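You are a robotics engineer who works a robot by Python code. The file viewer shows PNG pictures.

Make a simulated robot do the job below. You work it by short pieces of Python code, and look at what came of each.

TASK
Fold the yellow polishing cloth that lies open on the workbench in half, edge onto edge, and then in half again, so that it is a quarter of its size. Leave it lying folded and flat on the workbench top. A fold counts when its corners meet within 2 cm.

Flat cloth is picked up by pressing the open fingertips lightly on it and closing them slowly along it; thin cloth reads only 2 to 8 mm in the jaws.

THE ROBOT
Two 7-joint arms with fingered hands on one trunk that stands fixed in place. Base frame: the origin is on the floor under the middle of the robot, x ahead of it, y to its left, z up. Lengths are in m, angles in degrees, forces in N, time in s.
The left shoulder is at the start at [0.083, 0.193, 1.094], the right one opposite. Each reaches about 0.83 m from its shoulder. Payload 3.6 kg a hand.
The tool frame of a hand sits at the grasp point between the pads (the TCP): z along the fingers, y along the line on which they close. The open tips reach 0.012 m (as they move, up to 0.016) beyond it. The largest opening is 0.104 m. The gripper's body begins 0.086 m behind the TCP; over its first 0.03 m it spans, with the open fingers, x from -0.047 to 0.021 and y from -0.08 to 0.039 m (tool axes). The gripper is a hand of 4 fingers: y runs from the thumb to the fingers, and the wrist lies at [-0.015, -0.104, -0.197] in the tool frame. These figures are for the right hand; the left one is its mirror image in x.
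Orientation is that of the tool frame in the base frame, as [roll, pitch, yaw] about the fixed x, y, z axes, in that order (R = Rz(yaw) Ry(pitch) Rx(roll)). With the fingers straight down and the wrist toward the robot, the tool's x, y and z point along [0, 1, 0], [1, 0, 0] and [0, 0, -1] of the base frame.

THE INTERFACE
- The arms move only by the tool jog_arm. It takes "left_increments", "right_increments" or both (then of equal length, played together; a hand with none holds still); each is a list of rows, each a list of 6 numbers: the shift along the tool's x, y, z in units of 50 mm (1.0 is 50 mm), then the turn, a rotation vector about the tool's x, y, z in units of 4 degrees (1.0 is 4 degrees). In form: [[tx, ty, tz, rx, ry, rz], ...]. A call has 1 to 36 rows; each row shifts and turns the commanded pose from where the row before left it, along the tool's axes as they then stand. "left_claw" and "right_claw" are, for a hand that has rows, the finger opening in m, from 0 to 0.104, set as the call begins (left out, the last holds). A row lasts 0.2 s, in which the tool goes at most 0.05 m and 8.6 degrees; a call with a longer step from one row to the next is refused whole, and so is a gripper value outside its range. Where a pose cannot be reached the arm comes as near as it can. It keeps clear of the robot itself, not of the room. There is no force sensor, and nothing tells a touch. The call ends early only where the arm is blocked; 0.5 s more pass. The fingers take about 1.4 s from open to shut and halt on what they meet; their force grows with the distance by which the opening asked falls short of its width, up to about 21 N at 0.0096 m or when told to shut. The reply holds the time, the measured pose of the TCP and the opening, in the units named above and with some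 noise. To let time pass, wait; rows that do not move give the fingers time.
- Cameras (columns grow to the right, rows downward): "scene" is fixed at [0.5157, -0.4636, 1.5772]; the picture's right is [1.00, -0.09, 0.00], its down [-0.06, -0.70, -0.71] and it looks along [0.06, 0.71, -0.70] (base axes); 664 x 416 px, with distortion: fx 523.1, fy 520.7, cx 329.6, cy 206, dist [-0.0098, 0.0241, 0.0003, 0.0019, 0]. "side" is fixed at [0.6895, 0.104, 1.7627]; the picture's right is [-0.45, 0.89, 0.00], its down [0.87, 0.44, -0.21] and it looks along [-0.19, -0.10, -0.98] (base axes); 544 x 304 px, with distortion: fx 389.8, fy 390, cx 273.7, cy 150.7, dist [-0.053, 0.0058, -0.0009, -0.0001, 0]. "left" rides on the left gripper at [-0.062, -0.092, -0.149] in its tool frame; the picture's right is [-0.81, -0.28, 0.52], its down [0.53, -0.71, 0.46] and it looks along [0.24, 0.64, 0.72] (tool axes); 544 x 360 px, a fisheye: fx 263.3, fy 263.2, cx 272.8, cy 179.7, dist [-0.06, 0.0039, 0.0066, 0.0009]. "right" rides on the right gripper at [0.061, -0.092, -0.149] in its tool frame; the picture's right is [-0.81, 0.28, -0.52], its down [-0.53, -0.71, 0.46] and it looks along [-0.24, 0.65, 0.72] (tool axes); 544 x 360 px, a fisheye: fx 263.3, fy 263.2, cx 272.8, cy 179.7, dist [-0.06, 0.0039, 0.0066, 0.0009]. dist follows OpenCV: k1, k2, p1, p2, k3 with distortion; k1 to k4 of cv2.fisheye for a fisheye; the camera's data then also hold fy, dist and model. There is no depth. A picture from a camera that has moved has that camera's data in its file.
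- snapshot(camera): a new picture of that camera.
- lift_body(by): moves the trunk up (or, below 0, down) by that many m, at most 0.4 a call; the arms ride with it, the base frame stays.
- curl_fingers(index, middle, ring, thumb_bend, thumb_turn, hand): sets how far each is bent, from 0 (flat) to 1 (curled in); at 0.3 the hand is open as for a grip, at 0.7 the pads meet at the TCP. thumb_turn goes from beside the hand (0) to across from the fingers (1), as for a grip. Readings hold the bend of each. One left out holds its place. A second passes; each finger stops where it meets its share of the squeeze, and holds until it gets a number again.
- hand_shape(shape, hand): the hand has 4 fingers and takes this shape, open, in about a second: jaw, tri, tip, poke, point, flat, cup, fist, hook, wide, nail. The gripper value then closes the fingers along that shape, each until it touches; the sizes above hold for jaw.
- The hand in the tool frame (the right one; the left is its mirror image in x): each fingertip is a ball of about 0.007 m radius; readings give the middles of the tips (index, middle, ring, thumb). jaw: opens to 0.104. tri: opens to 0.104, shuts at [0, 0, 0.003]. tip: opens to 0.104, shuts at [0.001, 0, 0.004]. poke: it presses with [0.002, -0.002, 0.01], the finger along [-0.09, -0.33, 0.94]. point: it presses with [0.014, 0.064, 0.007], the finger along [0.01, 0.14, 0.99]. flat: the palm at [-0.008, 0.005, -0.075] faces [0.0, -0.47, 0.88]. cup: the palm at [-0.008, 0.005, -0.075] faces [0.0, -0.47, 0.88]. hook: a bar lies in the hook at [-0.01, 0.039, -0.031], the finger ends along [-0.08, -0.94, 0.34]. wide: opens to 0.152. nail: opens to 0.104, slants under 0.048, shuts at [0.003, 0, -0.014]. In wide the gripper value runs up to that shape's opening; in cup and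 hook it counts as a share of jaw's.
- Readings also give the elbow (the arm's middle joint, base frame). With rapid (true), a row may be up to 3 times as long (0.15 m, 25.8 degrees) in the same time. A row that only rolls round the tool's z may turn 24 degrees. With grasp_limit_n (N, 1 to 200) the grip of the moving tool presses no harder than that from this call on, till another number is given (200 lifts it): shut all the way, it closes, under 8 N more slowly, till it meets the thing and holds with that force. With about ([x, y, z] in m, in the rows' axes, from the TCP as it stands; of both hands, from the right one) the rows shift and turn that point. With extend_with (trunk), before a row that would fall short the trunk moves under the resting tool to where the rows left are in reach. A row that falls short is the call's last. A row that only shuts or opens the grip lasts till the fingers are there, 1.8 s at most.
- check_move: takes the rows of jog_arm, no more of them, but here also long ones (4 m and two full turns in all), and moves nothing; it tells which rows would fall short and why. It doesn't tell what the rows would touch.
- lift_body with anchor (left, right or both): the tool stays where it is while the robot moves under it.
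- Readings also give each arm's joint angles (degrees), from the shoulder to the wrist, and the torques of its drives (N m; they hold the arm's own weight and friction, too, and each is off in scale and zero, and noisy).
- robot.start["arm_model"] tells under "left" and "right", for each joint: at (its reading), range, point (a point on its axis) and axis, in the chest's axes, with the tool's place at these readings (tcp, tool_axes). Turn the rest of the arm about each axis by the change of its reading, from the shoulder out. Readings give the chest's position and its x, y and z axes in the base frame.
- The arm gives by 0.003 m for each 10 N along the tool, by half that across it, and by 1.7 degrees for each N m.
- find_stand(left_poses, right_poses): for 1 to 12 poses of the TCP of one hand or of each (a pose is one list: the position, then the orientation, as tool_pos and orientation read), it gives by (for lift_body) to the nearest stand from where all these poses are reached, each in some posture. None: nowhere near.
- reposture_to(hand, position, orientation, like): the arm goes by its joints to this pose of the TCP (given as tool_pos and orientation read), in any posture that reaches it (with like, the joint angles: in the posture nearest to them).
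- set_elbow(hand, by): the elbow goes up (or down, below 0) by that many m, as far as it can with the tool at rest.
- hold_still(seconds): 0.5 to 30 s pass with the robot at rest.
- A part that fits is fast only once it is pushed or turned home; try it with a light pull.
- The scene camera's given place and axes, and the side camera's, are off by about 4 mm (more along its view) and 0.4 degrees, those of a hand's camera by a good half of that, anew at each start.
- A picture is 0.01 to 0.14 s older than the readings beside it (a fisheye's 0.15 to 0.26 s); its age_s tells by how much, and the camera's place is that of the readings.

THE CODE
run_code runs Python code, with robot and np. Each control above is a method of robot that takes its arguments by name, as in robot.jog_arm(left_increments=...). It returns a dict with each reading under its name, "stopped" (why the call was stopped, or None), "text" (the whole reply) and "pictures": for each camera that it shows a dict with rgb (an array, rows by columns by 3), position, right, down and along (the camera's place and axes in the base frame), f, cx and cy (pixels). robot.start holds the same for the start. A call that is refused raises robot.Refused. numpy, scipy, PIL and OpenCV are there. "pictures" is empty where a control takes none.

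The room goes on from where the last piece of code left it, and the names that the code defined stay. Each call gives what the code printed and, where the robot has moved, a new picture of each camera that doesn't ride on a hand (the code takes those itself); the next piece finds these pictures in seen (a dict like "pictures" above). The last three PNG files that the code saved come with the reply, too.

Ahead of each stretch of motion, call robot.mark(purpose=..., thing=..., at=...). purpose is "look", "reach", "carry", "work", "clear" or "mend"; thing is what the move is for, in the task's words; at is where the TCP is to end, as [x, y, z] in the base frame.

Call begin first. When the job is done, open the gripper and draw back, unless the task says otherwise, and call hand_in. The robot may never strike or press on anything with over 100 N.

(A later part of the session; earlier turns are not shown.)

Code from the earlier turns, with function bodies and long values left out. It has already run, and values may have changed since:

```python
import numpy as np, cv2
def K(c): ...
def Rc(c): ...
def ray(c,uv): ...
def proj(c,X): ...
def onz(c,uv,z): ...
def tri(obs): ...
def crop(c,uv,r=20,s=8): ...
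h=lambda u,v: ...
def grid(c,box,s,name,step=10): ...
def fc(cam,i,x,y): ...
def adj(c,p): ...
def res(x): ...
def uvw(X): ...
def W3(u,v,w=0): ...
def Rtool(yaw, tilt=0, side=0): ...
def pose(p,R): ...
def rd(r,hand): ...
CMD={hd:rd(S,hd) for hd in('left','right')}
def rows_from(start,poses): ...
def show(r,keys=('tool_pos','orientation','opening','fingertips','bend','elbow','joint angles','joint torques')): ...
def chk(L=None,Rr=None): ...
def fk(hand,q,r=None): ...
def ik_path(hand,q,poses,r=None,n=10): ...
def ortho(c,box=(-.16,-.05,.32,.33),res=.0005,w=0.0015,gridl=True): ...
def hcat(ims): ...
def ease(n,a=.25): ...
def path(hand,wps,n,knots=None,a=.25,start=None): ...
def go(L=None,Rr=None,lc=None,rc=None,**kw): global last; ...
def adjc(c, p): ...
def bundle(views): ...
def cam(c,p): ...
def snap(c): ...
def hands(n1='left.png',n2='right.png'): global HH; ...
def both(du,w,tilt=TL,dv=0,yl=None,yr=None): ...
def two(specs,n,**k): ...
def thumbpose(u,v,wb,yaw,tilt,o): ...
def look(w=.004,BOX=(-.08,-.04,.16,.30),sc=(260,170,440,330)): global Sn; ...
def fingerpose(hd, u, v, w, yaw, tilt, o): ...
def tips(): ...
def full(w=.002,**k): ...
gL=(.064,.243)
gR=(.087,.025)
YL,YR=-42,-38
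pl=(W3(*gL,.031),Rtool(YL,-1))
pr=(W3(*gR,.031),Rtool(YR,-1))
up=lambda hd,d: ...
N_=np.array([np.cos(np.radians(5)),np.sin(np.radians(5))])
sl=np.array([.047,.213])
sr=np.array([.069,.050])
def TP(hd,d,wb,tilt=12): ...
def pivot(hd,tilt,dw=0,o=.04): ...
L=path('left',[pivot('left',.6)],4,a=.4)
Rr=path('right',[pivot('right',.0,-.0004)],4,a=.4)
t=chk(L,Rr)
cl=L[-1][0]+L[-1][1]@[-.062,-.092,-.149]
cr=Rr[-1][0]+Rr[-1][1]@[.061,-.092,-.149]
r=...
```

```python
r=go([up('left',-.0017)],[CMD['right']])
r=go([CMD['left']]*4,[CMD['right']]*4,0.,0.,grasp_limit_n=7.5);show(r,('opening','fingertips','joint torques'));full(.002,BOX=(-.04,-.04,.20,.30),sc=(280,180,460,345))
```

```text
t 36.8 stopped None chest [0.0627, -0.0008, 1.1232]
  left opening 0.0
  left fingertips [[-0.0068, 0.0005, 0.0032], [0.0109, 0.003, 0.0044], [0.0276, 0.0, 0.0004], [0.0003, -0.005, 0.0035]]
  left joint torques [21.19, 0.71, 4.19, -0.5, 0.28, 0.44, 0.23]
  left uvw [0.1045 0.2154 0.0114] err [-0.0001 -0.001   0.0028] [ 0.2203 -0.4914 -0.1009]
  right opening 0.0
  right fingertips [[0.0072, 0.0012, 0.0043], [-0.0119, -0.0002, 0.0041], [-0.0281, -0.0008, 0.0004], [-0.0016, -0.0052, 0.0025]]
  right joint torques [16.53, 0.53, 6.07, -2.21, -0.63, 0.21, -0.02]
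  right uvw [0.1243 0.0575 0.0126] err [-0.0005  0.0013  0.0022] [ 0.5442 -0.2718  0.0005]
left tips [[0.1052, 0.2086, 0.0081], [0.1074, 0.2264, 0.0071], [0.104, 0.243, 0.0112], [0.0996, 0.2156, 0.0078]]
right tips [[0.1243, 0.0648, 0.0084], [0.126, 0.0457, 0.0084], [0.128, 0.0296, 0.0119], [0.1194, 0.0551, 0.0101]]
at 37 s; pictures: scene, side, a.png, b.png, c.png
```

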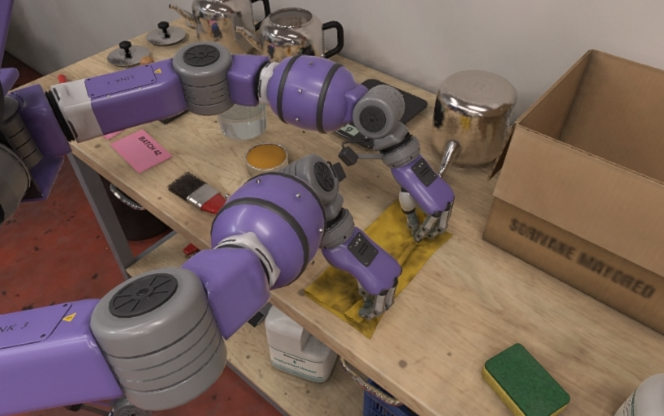

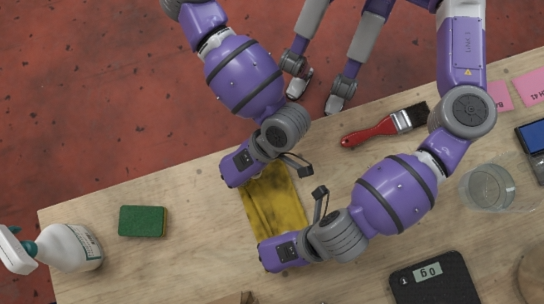

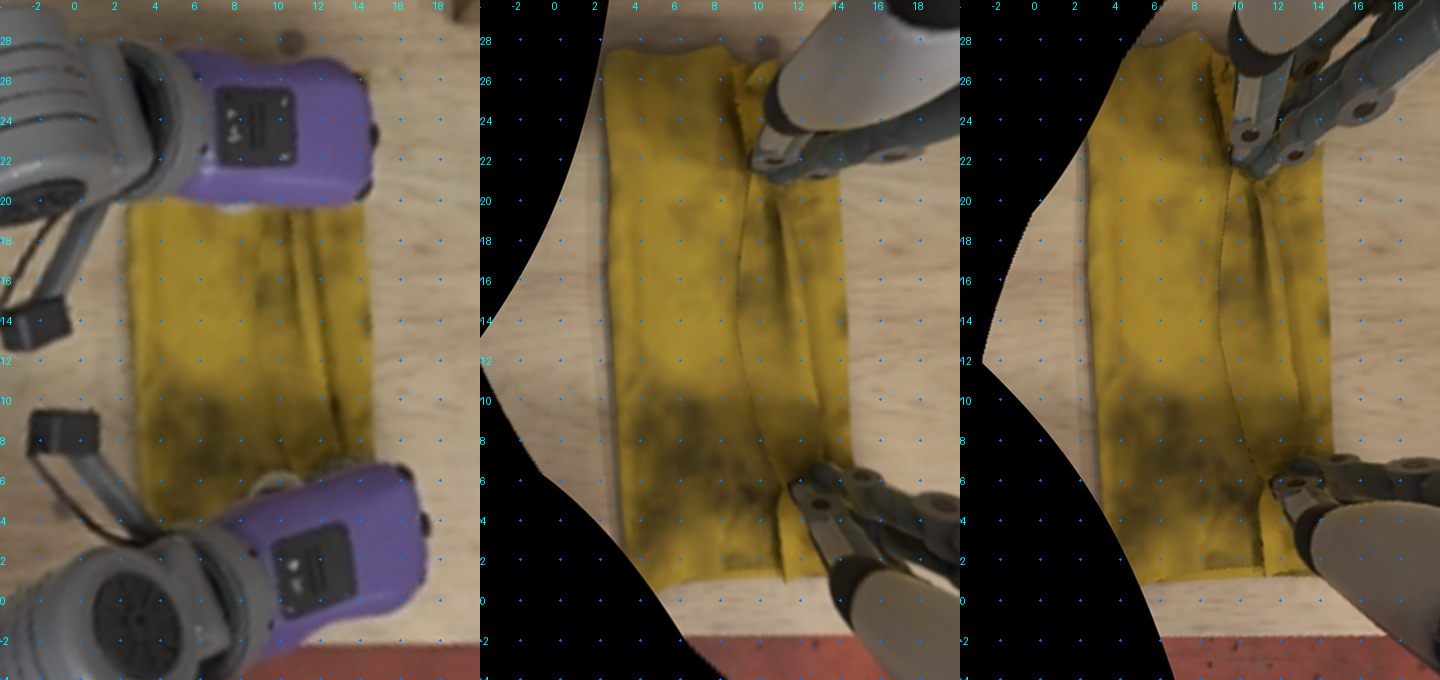

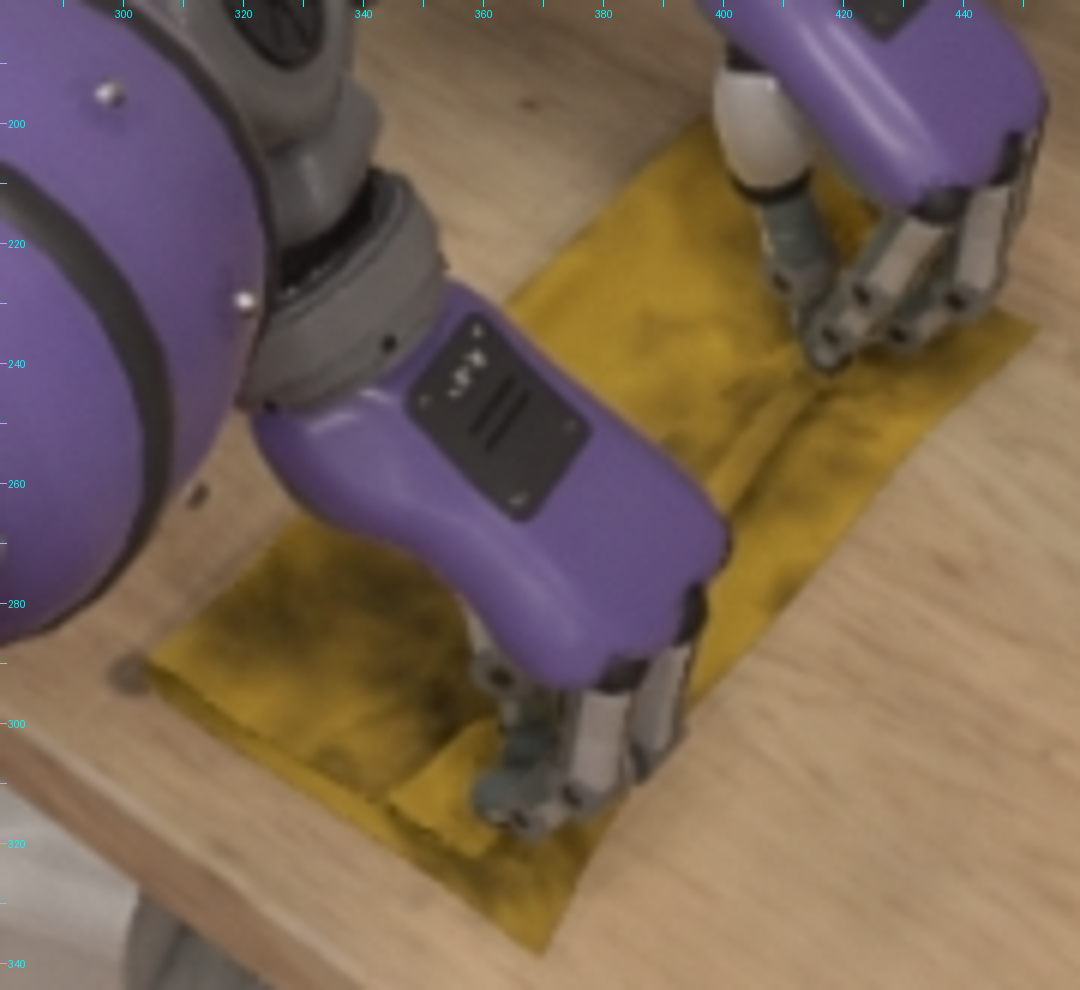

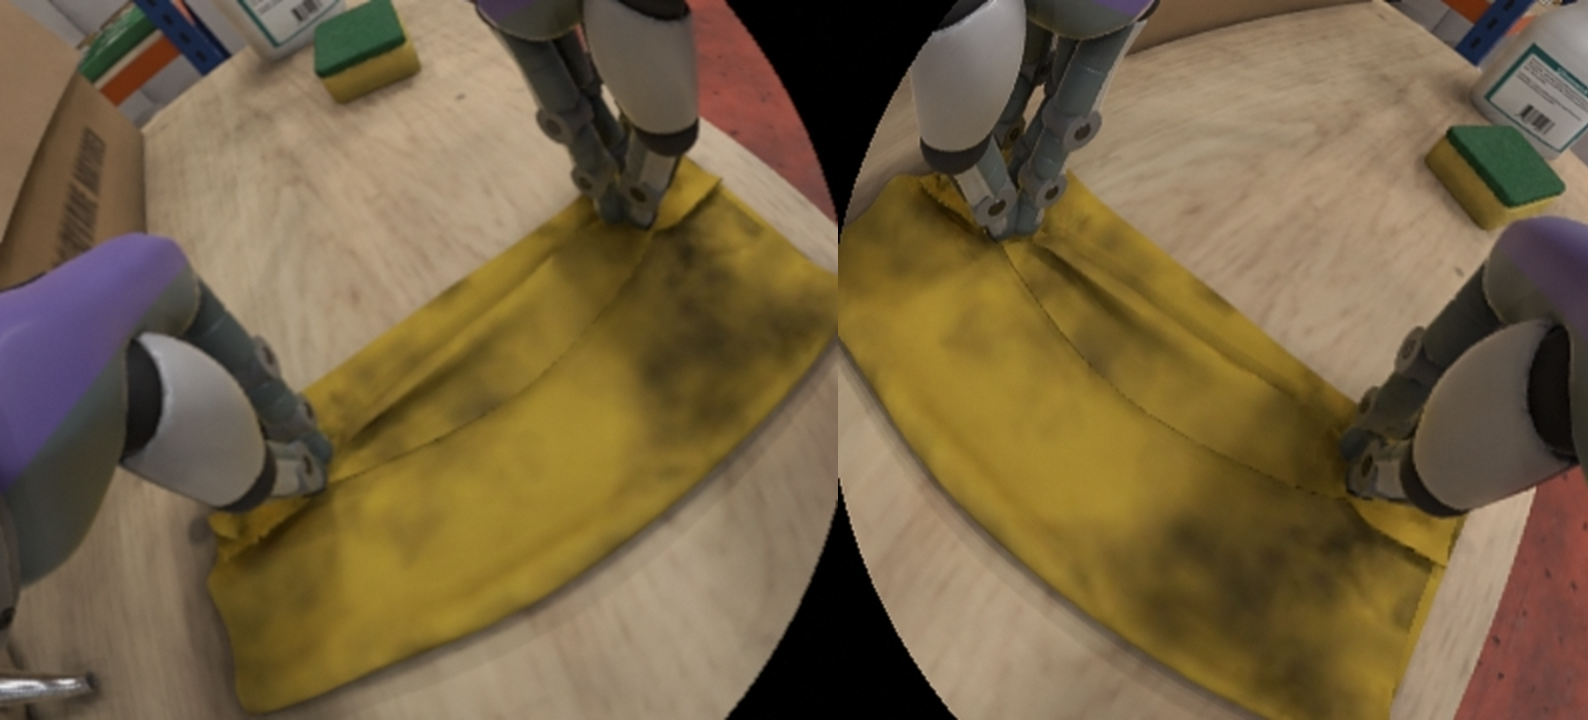

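```python
base={hd:(uvw(CMD[hd][0]),CMD[hd][1]) for hd in CMD};print(base['left'][0],base['right'][0])
def rel(hd,du,w,tilt=None,dv=0,dyaw=0):
    b,R=base[hd];yaw=np.degrees(np.arctan2(R[1,1],R[0,1]))
    return W3(b[0]+du,b[1]+dv,w),Rtool(yaw+dyaw,tilt or 0)
L=path('left',[rel('left',-.003,.03,2),rel('left',-.02,.06,4)],6,a=.4);Rr=path('right',[rel('right',-.003,.03,2),rel('right',-.022,.06,4)],6,a=.4)
robot.mark(purpose='mend',thing='open the uneven fold of the yellow polishing cloth',at=[float(x) for x in rel('left',-.17,.02)[0]])
r=go([CMD['left']]+L,[CMD['right']]+Rr,0.,0.,grasp_limit_n=200);show(r,('opening','fingertips'));full(.002,BOX=(-.04,-.04,.20,.30),sc=(280,180,460,345))
```

```text
[0.1038 0.2162 0.0086] [0.1255 0.0569 0.0104]
t 38.7 stopped None chest [0.0635, 0.0003, 1.1165]
  left opening 0.0
  left fingertips [[-0.0058, -0.0008, 0.002], [0.0094, 0.0022, 0.0029], [0.0279, 0.0034, -0.0002], [0.0021, 0.0043, 0.0001]]
  left uvw [0.0854 0.216  0.0634] err [ 0.0009 -0.0012  0.0034] [0.0694 0.072  0.1   ]
  right opening 0.0
  right fingertips [[0.0072, 0.0041, 0.0046], [-0.0109, 0.0014, 0.0042], [-0.0284, 0.0034, 0.0002], [-0.0017, -0.0027, 0.0017]]
  right uvw [0.1025 0.0568 0.0628] err [-0.0009  0.0007  0.0028] [ 0.3236 -0.2351  0.    ]
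left tips [[0.0848, 0.2102, 0.0614], [0.0876, 0.2254, 0.0607], [0.0881, 0.2439, 0.0638], [0.0896, 0.2182, 0.0636]]
right tips [[0.1057, 0.0646, 0.0585], [0.1059, 0.0463, 0.0586], [0.1103, 0.0293, 0.0626], [0.1002, 0.0547, 0.0609]]
at 40 s; pictures: scene, side, a.png, b.png, c.png
```

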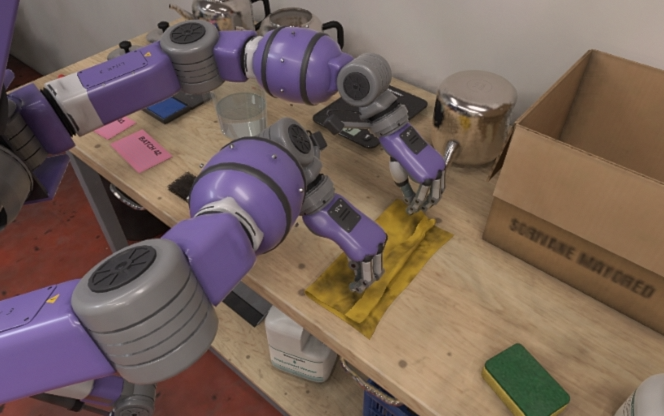

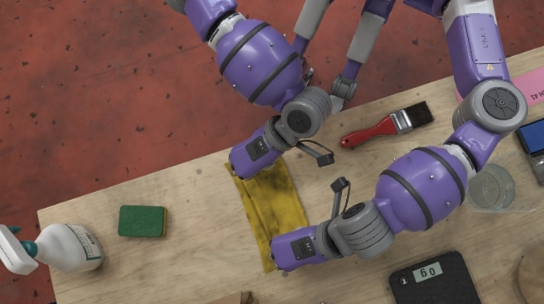

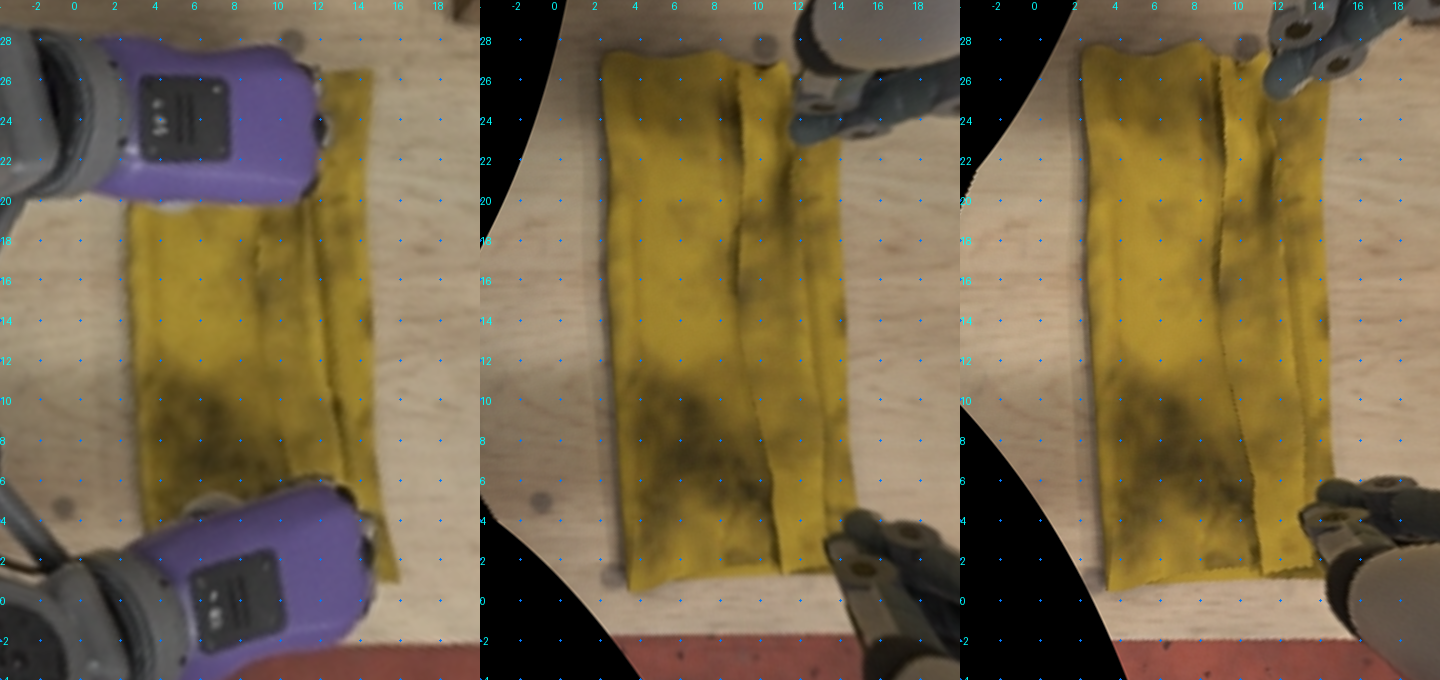

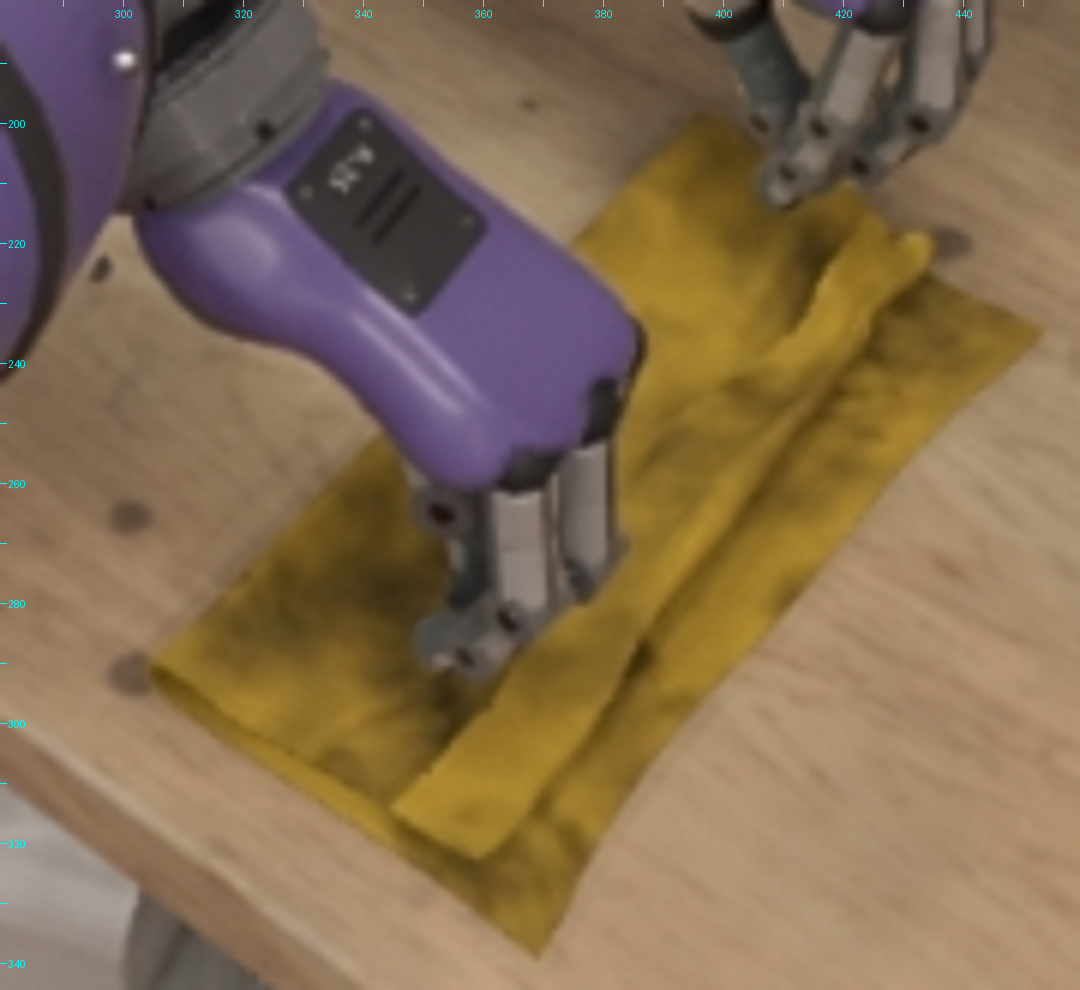

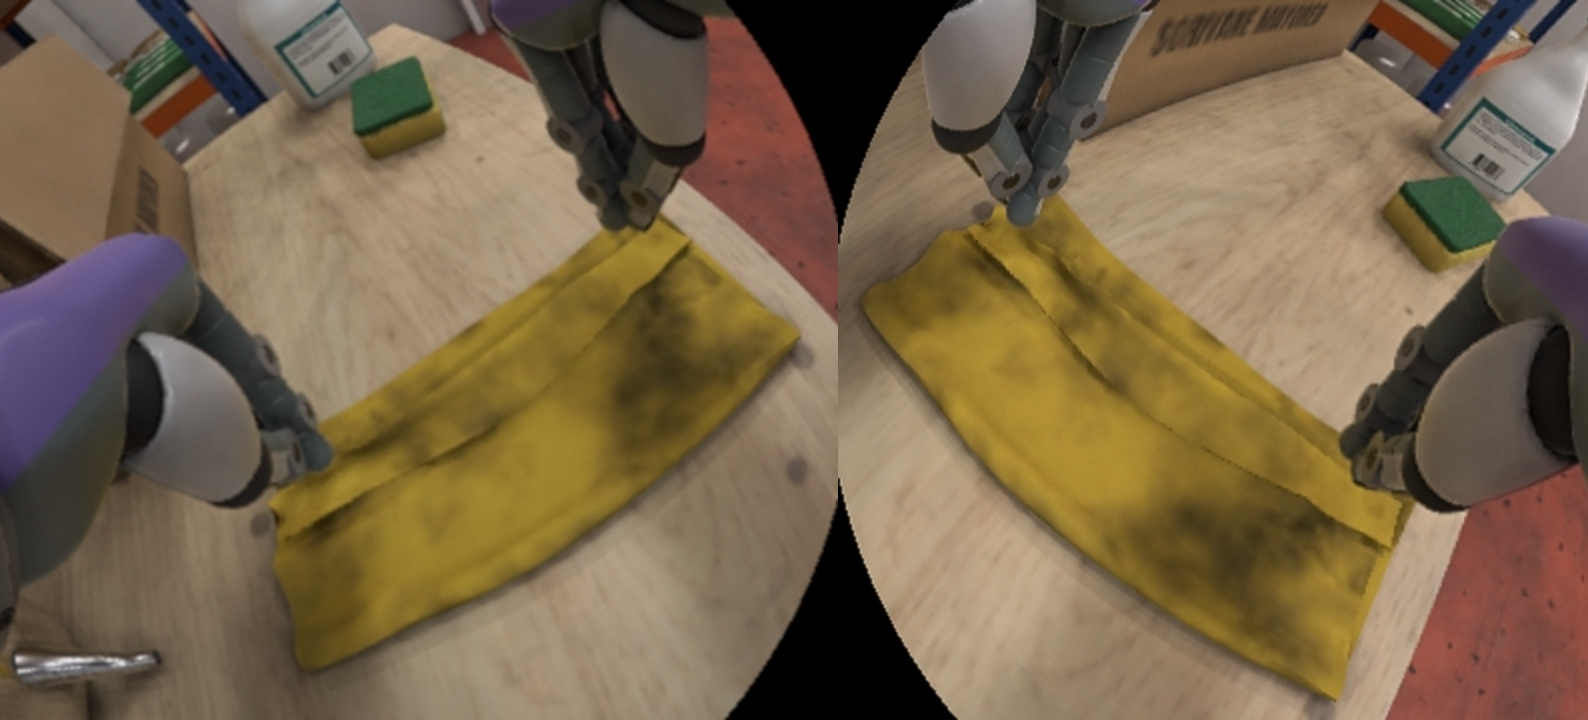

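```python
gL=(.052,.252);gR=(.063,.028);YL,YR=-43,-40
pl=(W3(*gL,.02),Rtool(YL,.8));pr=(W3(*gR,.02),Rtool(YR,.8))
L=path('left',[(W3(gL[0]+.004,gL[1]-.004,.04),Rtool(YL,1)),pl],7,a=.35);Rr=path('right',[(W3(gR[0]+.004,gR[1]+.004,.04),Rtool(YR,1)),pr],7,a=.35)
t=chk(L,Rr);print(t)
if t.startswith('every row'):
    robot.mark(purpose='mend',thing='take the yellow polishing cloth by its fold so that the hem falls open',at=[float(x) for x in W3(*gL,.011)])
    r=go(L,Rr,.034,.034);show(r,('opening','fingertips','joint torques'));full(.004,BOX=(-.04,-.04,.20,.30),sc=(280,180,460,345))
```

```text
every row is in reach
left fingertips at the last pose, as now bent (base frame): [[0.691, 0.18, 0.923], [0.706, 0.19, 0.922], [0.719, 0.202, 0.925], [0.702, 0.181, 0.925]]
right fingertips at the last pose, as now bent (base frame): [[0.551, 0.019, 0.919], [0.54, 0.009, 0.92], [0.53, -0.004, 0.924], [0.543, 0.018, 0.923]]
t 43.8 stopped None chest [0.0637, 0.0001, 1.1165]
  left opening 0.0334
  left fingertips [[-0.0062, 0.0246, 0.0035], [0.0106, 0.0239, 0.0043], [0.0276, 0.0237, 0.0], [-0.0008, -0.0243, 0.0031]]
  left joint torques [22.08, 0.83, 4.88, -0.76, 0.32, 0.57, 0.31]
  left uvw [0.0533 0.2515 0.0225] err [ 0.0006 -0.0013  0.0025] [-0.2048 -0.2192 -0.1   ]
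  right opening 0.0338
  right fingertips [[0.0058, 0.0238, 0.0042], [-0.011, 0.0243, 0.0046], [-0.0285, 0.0247, -0.0006], [0.0001, -0.0254, 0.0036]]
  right joint torques [15.45, 0.64, 6.33, -2.35, -0.6, 0.3, -0.04]
  right uvw [0.0628 0.0285 0.0217] err [0.0002 0.0005 0.0017] [ 0.294  -0.1165 -0.0997]
left tips [[0.0782, 0.2462, 0.0195], [0.0769, 0.263, 0.0187], [0.076, 0.28, 0.023], [0.0291, 0.2499, 0.0189]]
right tips [[0.086, 0.0364, 0.0178], [0.088, 0.0197, 0.0173], [0.0899, 0.0023, 0.0225], [0.0375, 0.0264, 0.0178]]
at 44 s; pictures: scene, side, a.png, b.png, c.png
```

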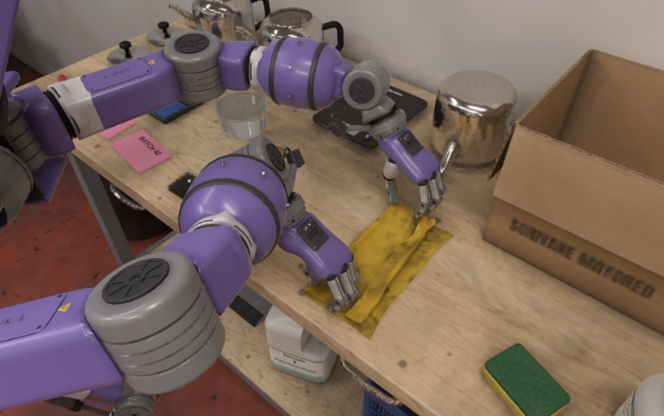

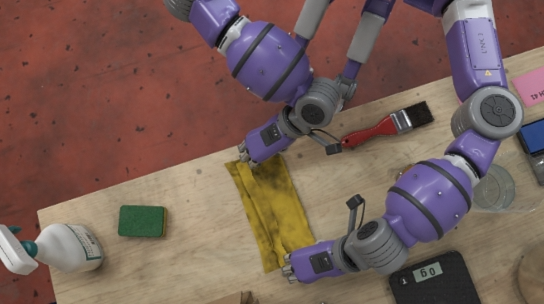

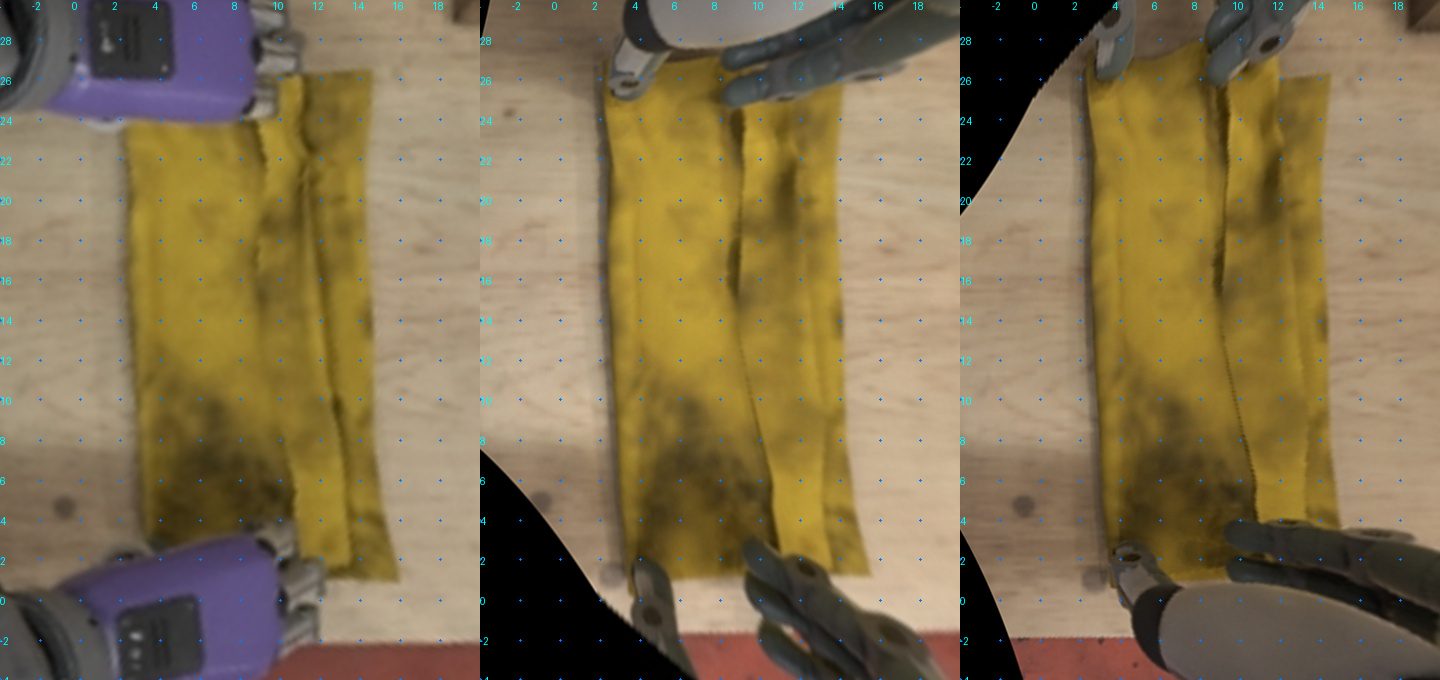

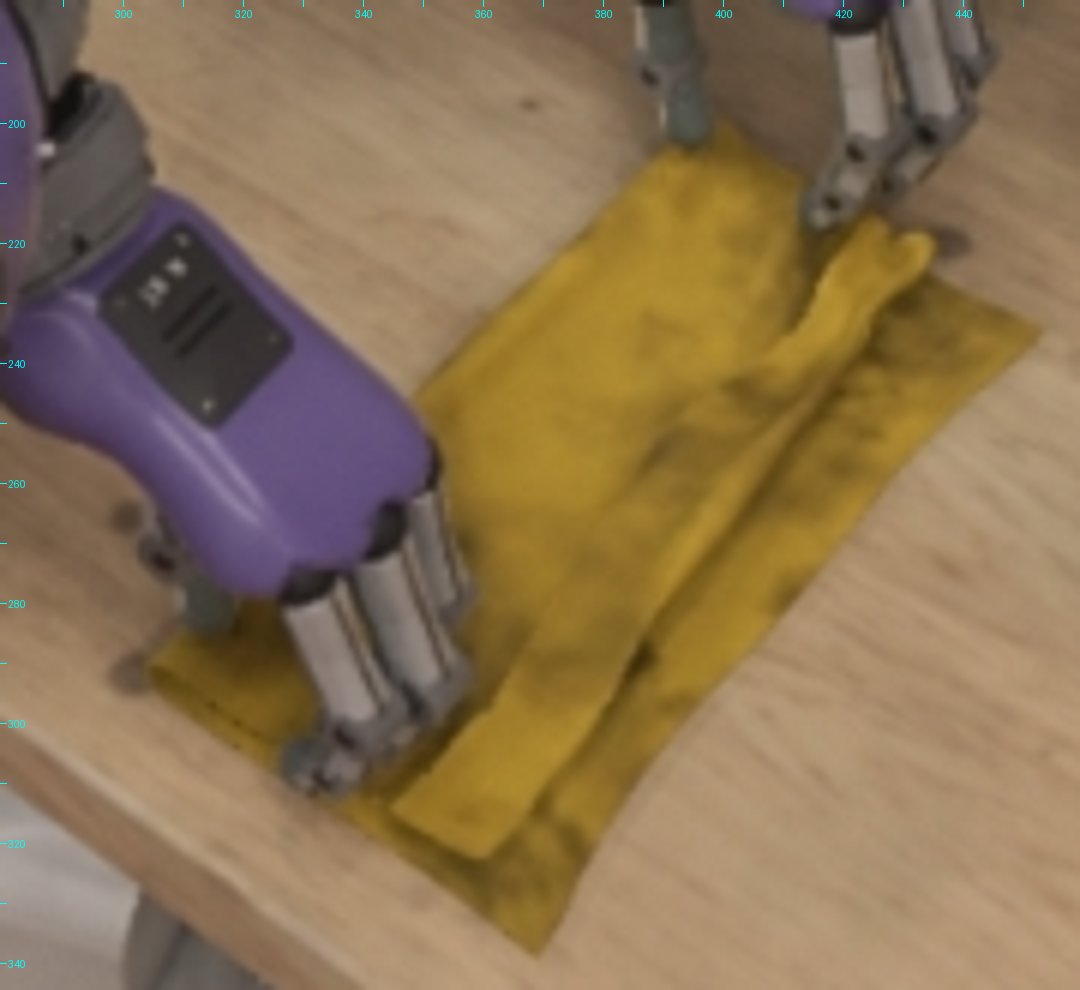

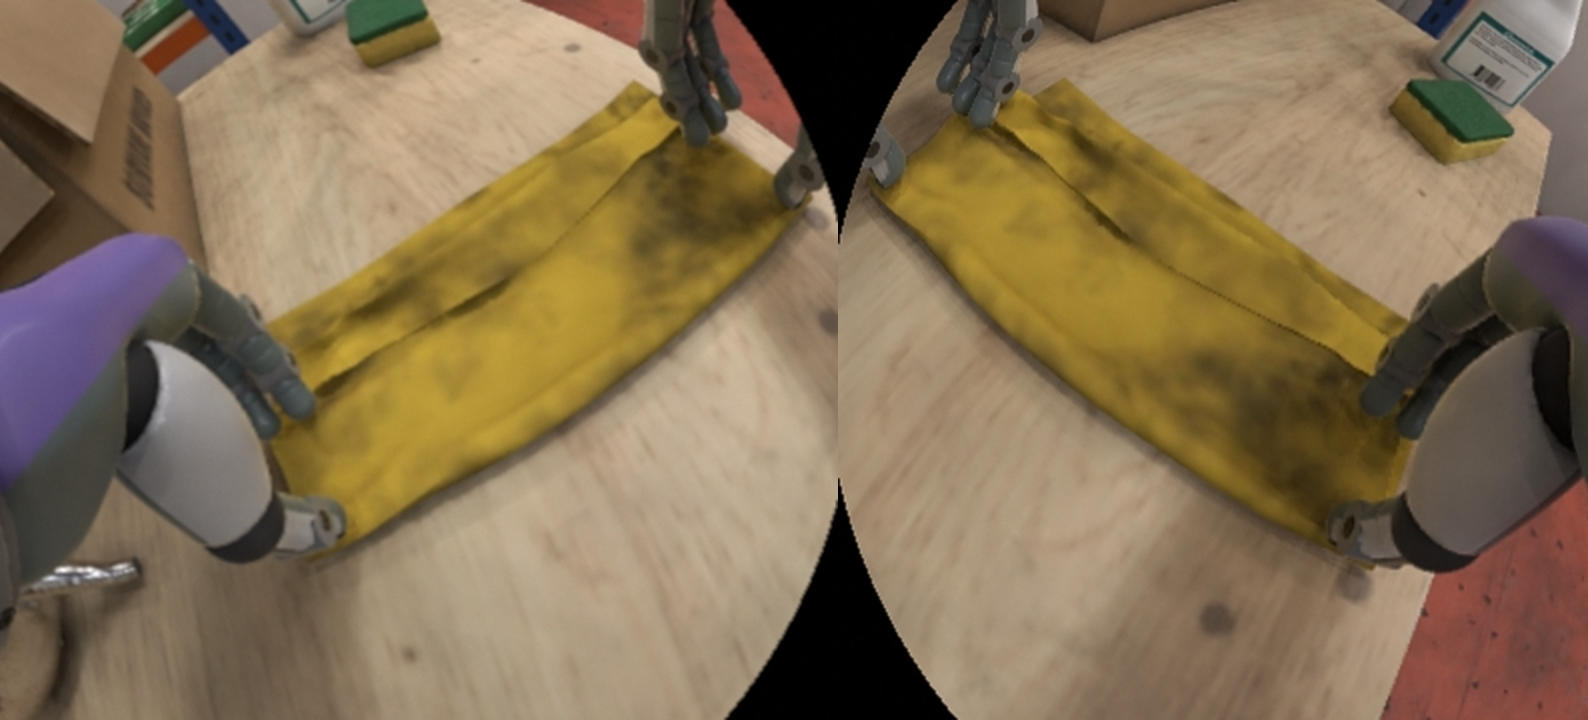

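```python
gL=(.051,.249);gR=(.064,.030)
r=go(path('left',[(W3(*gL,.008),Rtool(YL,.6))],4,a=.45),path('right',[(W3(*gR,.0092),Rtool(YR,.8))],4,a=.45));show(r,('joint torques',));tips()
r=go([CMD['left']],[CMD['right']],0.,0.,grasp_limit_n=7.5);show(r,('opening','joint torques'));tips()
full(.004,BOX=(-.04,-.04,.20,.30),sc=(280,180,460,345))
```

```text
t 44.9 stopped None chest [0.0633, 0.0003, 1.1166]
  left joint torques [21.33, -0.18, 5.06, -0.79, 0.31, 0.47, 0.2]
  left uvw [0.0514 0.2491 0.0125] err [ 0.0003 -0.0002  0.0045] [-0.41   -0.4381 -0.2   ]
  right joint torques [15.26, 0.36, 6.11, -1.43, -0.42, 0.3, -0.01]
  right uvw [0.0628 0.0323 0.0114] err [0.0008 0.0025 0.0022] [ 0.294  -0.1165 -0.0997]
left tips [[0.0762, 0.2438, 0.0095], [0.075, 0.2605, 0.0087], [0.0741, 0.2775, 0.013], [0.0272, 0.2475, 0.0089]]
right tips [[0.086, 0.0402, 0.0075], [0.088, 0.0236, 0.007], [0.0899, 0.0061, 0.0122], [0.0375, 0.0302, 0.0075]]
t 45.6 stopped None chest [0.0633, 0.0003, 1.1165]
  left opening 0.0196
  left joint torques [21.29, 0.1, 4.77, -0.46, 0.27, 0.47, 0.25]
  left uvw [0.0514 0.2491 0.0125] err [ 0.0003 -0.0002  0.0045] [-0.0534 -0.4971 -0.001 ]
  right opening 0.0192
  right joint torques [15.25, 1.04, 5.68, -2.07, -0.43, 0.39, -0.01]
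  right uvw [0.0624 0.0323 0.0114] err [0.0005 0.0027 0.0022] [ 0.294  -0.1165 -0.0997]
left tips [[0.0666, 0.2433, 0.0082], [0.0676, 0.2608, 0.0084], [0.066, 0.2777, 0.0124], [0.0337, 0.2485, 0.0092]]
right tips [[0.0783, 0.0398, 0.0077], [0.0794, 0.0224, 0.0078], [0.0817, 0.0057, 0.0114], [0.0447, 0.0312, 0.0079]]
left tips [[0.0666, 0.2433, 0.0082], [0.0676, 0.2608, 0.0084], [0.066, 0.2777, 0.0124], [0.0337, 0.2485, 0.0092]]
right tips [[0.0783, 0.0398, 0.0077], [0.0794, 0.0224, 0.0078], [0.0817, 0.0057, 0.0114], [0.0447, 0.0312, 0.0079]]
at 47 s; pictures: scene, side, a.png, b.png, c.png
```

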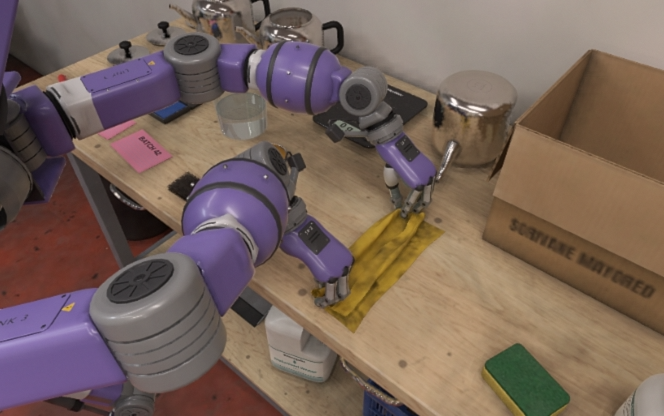

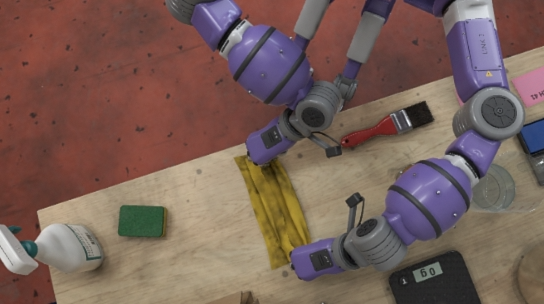

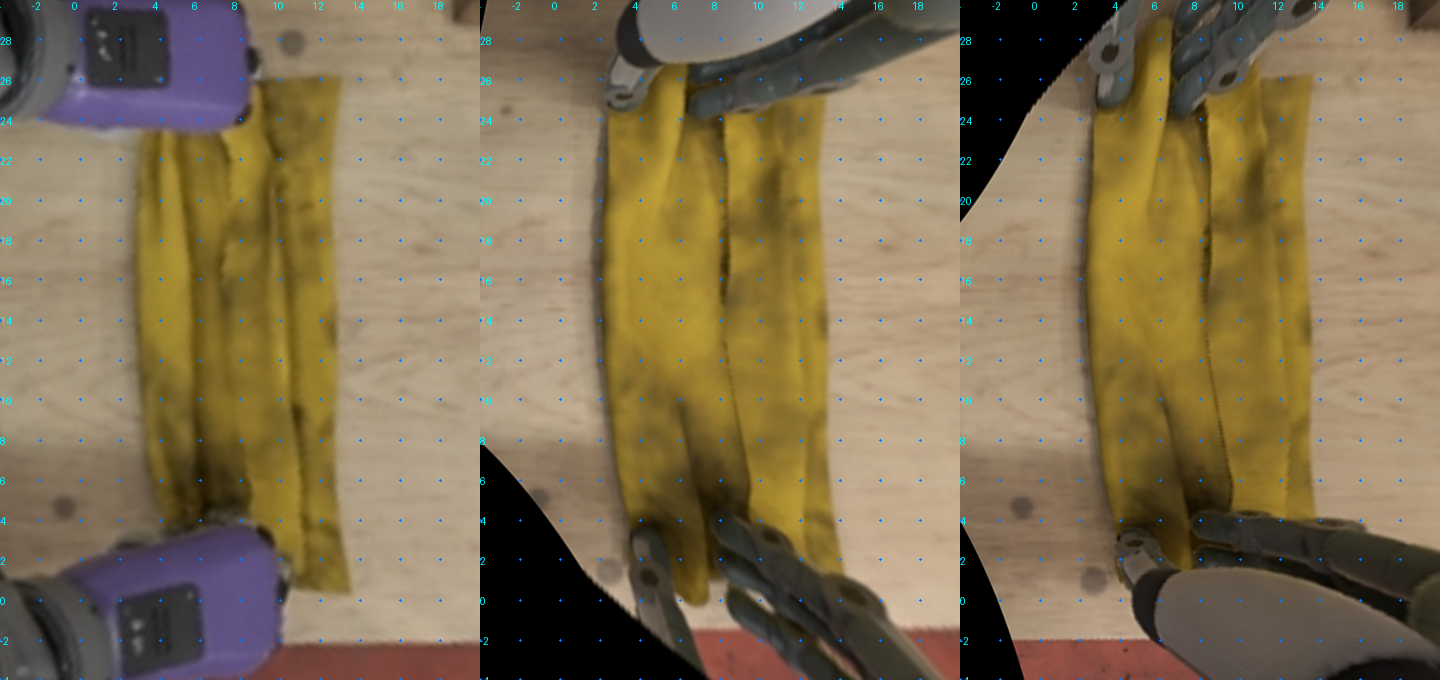

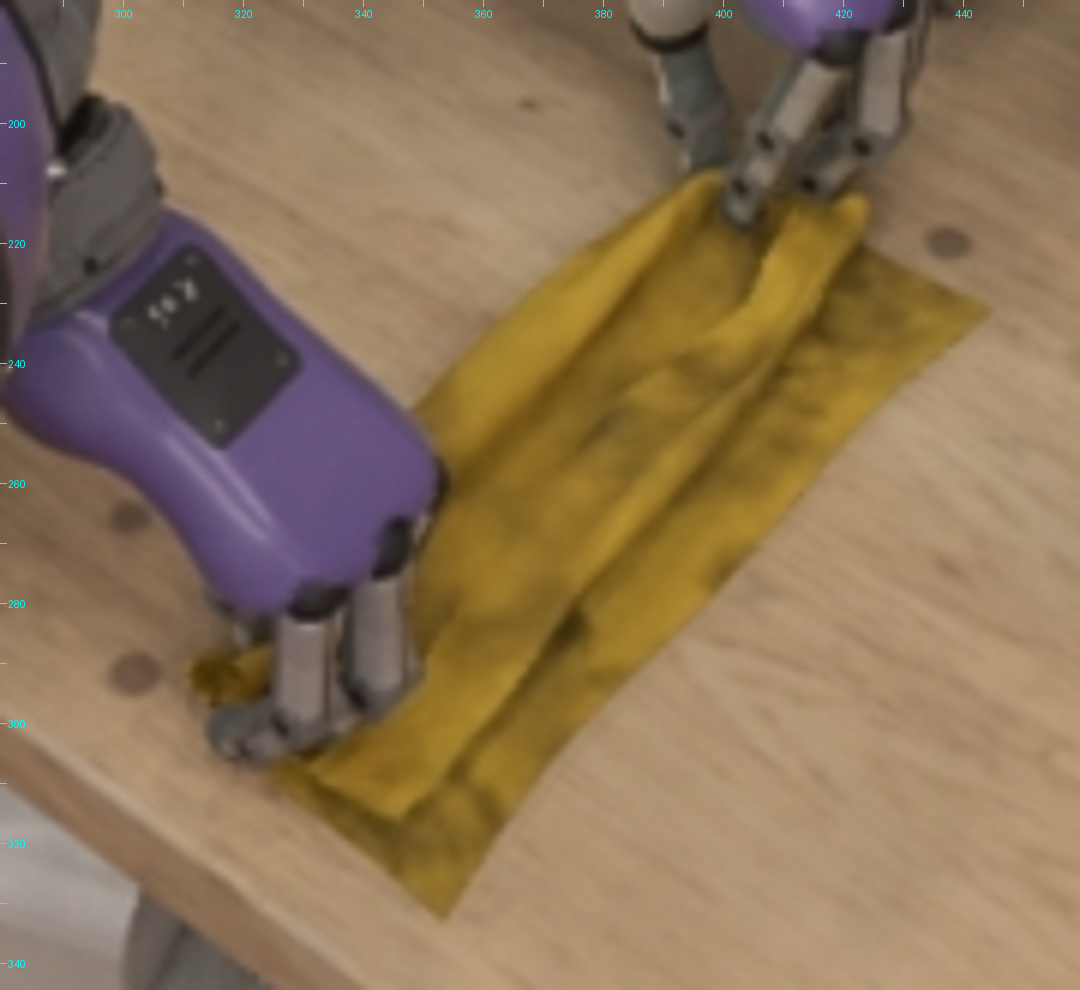

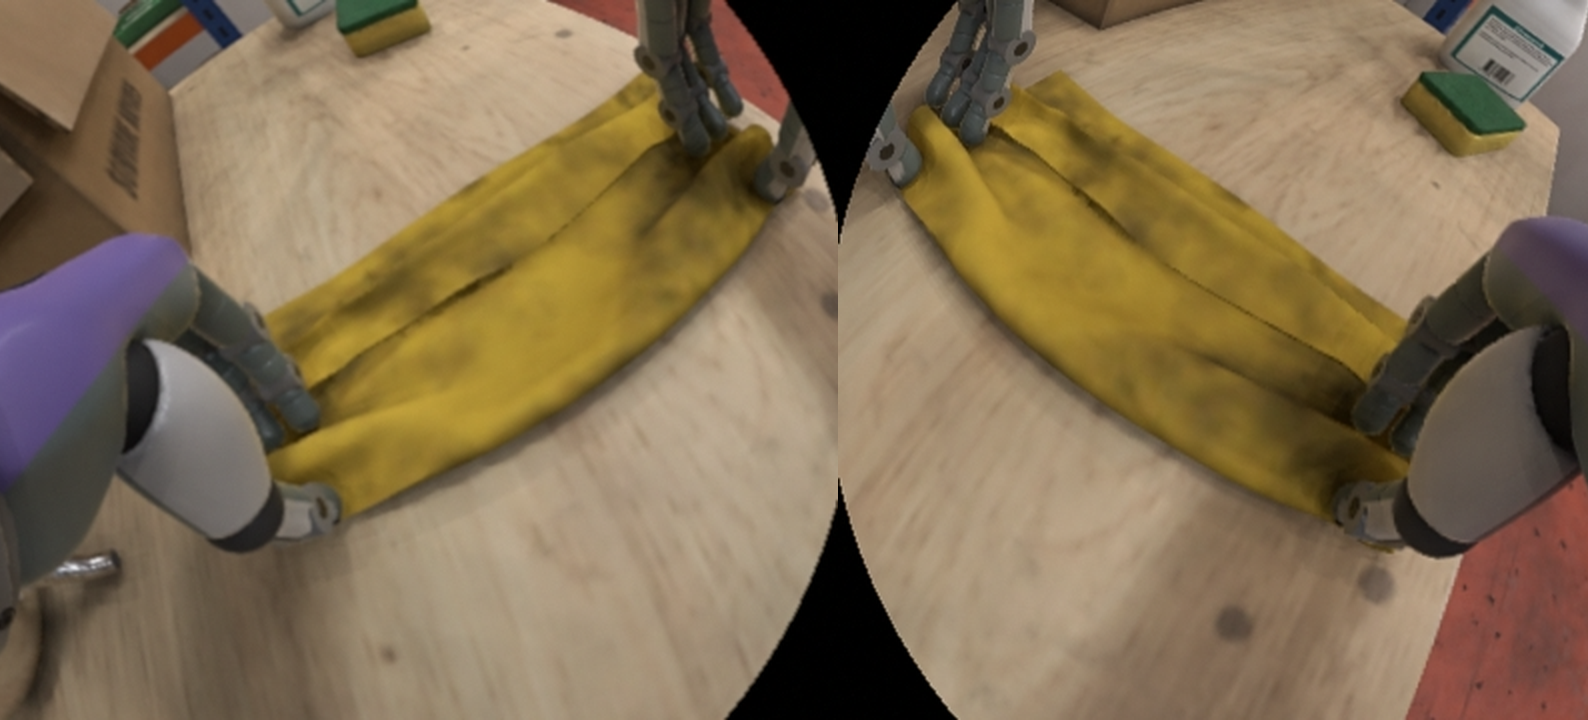

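```python
r=go([CMD['left']]*2,[CMD['right']]*2,0.,0.,grasp_limit_n=14);show(r,('opening','fingertips','joint torques'))
full(.004,BOX=(-.04,-.04,.20,.30),sc=(280,180,460,345))
```

```text
t 47.7 stopped None chest [0.0631, 0.0003, 1.1166]
  left opening 0.0
  left fingertips [[-0.0059, 0.0033, 0.0046], [0.0115, 0.0043, 0.0043], [0.028, 0.0002, -0.0005], [0.0017, -0.0113, 0.004]]
  left joint torques [20.08, 0.72, 4.35, -0.77, 0.08, 0.47, 0.17]
  left uvw [0.0516 0.2486 0.0123] err [ 0.0001 -0.0008  0.0043] [-0.2    -0.3606 -0.1003]
  right opening 0.0
  right fingertips [[0.0078, 0.0051, 0.0049], [-0.0106, 0.0046, 0.0042], [-0.0278, -0.0004, 0.0002], [0.0012, -0.0079, 0.0041]]
  right joint torques [14.31, 1.21, 5.3, -1.42, -0.13, 0.49, -0.11]
  right uvw [0.0629 0.0314 0.0127] err [0.0002 0.0017 0.0035] [ 0.3705 -0.1808 -0.0997]
left tips [[0.0552, 0.2428, 0.0077], [0.0556, 0.2602, 0.0081], [0.0508, 0.2765, 0.0129], [0.0404, 0.2499, 0.0081]]
right tips [[0.0674, 0.0396, 0.0079], [0.0685, 0.0212, 0.0085], [0.065, 0.0036, 0.0123], [0.055, 0.0319, 0.0085]]
at 48 s; pictures: scene, side, a.png, b.png, c.png
```

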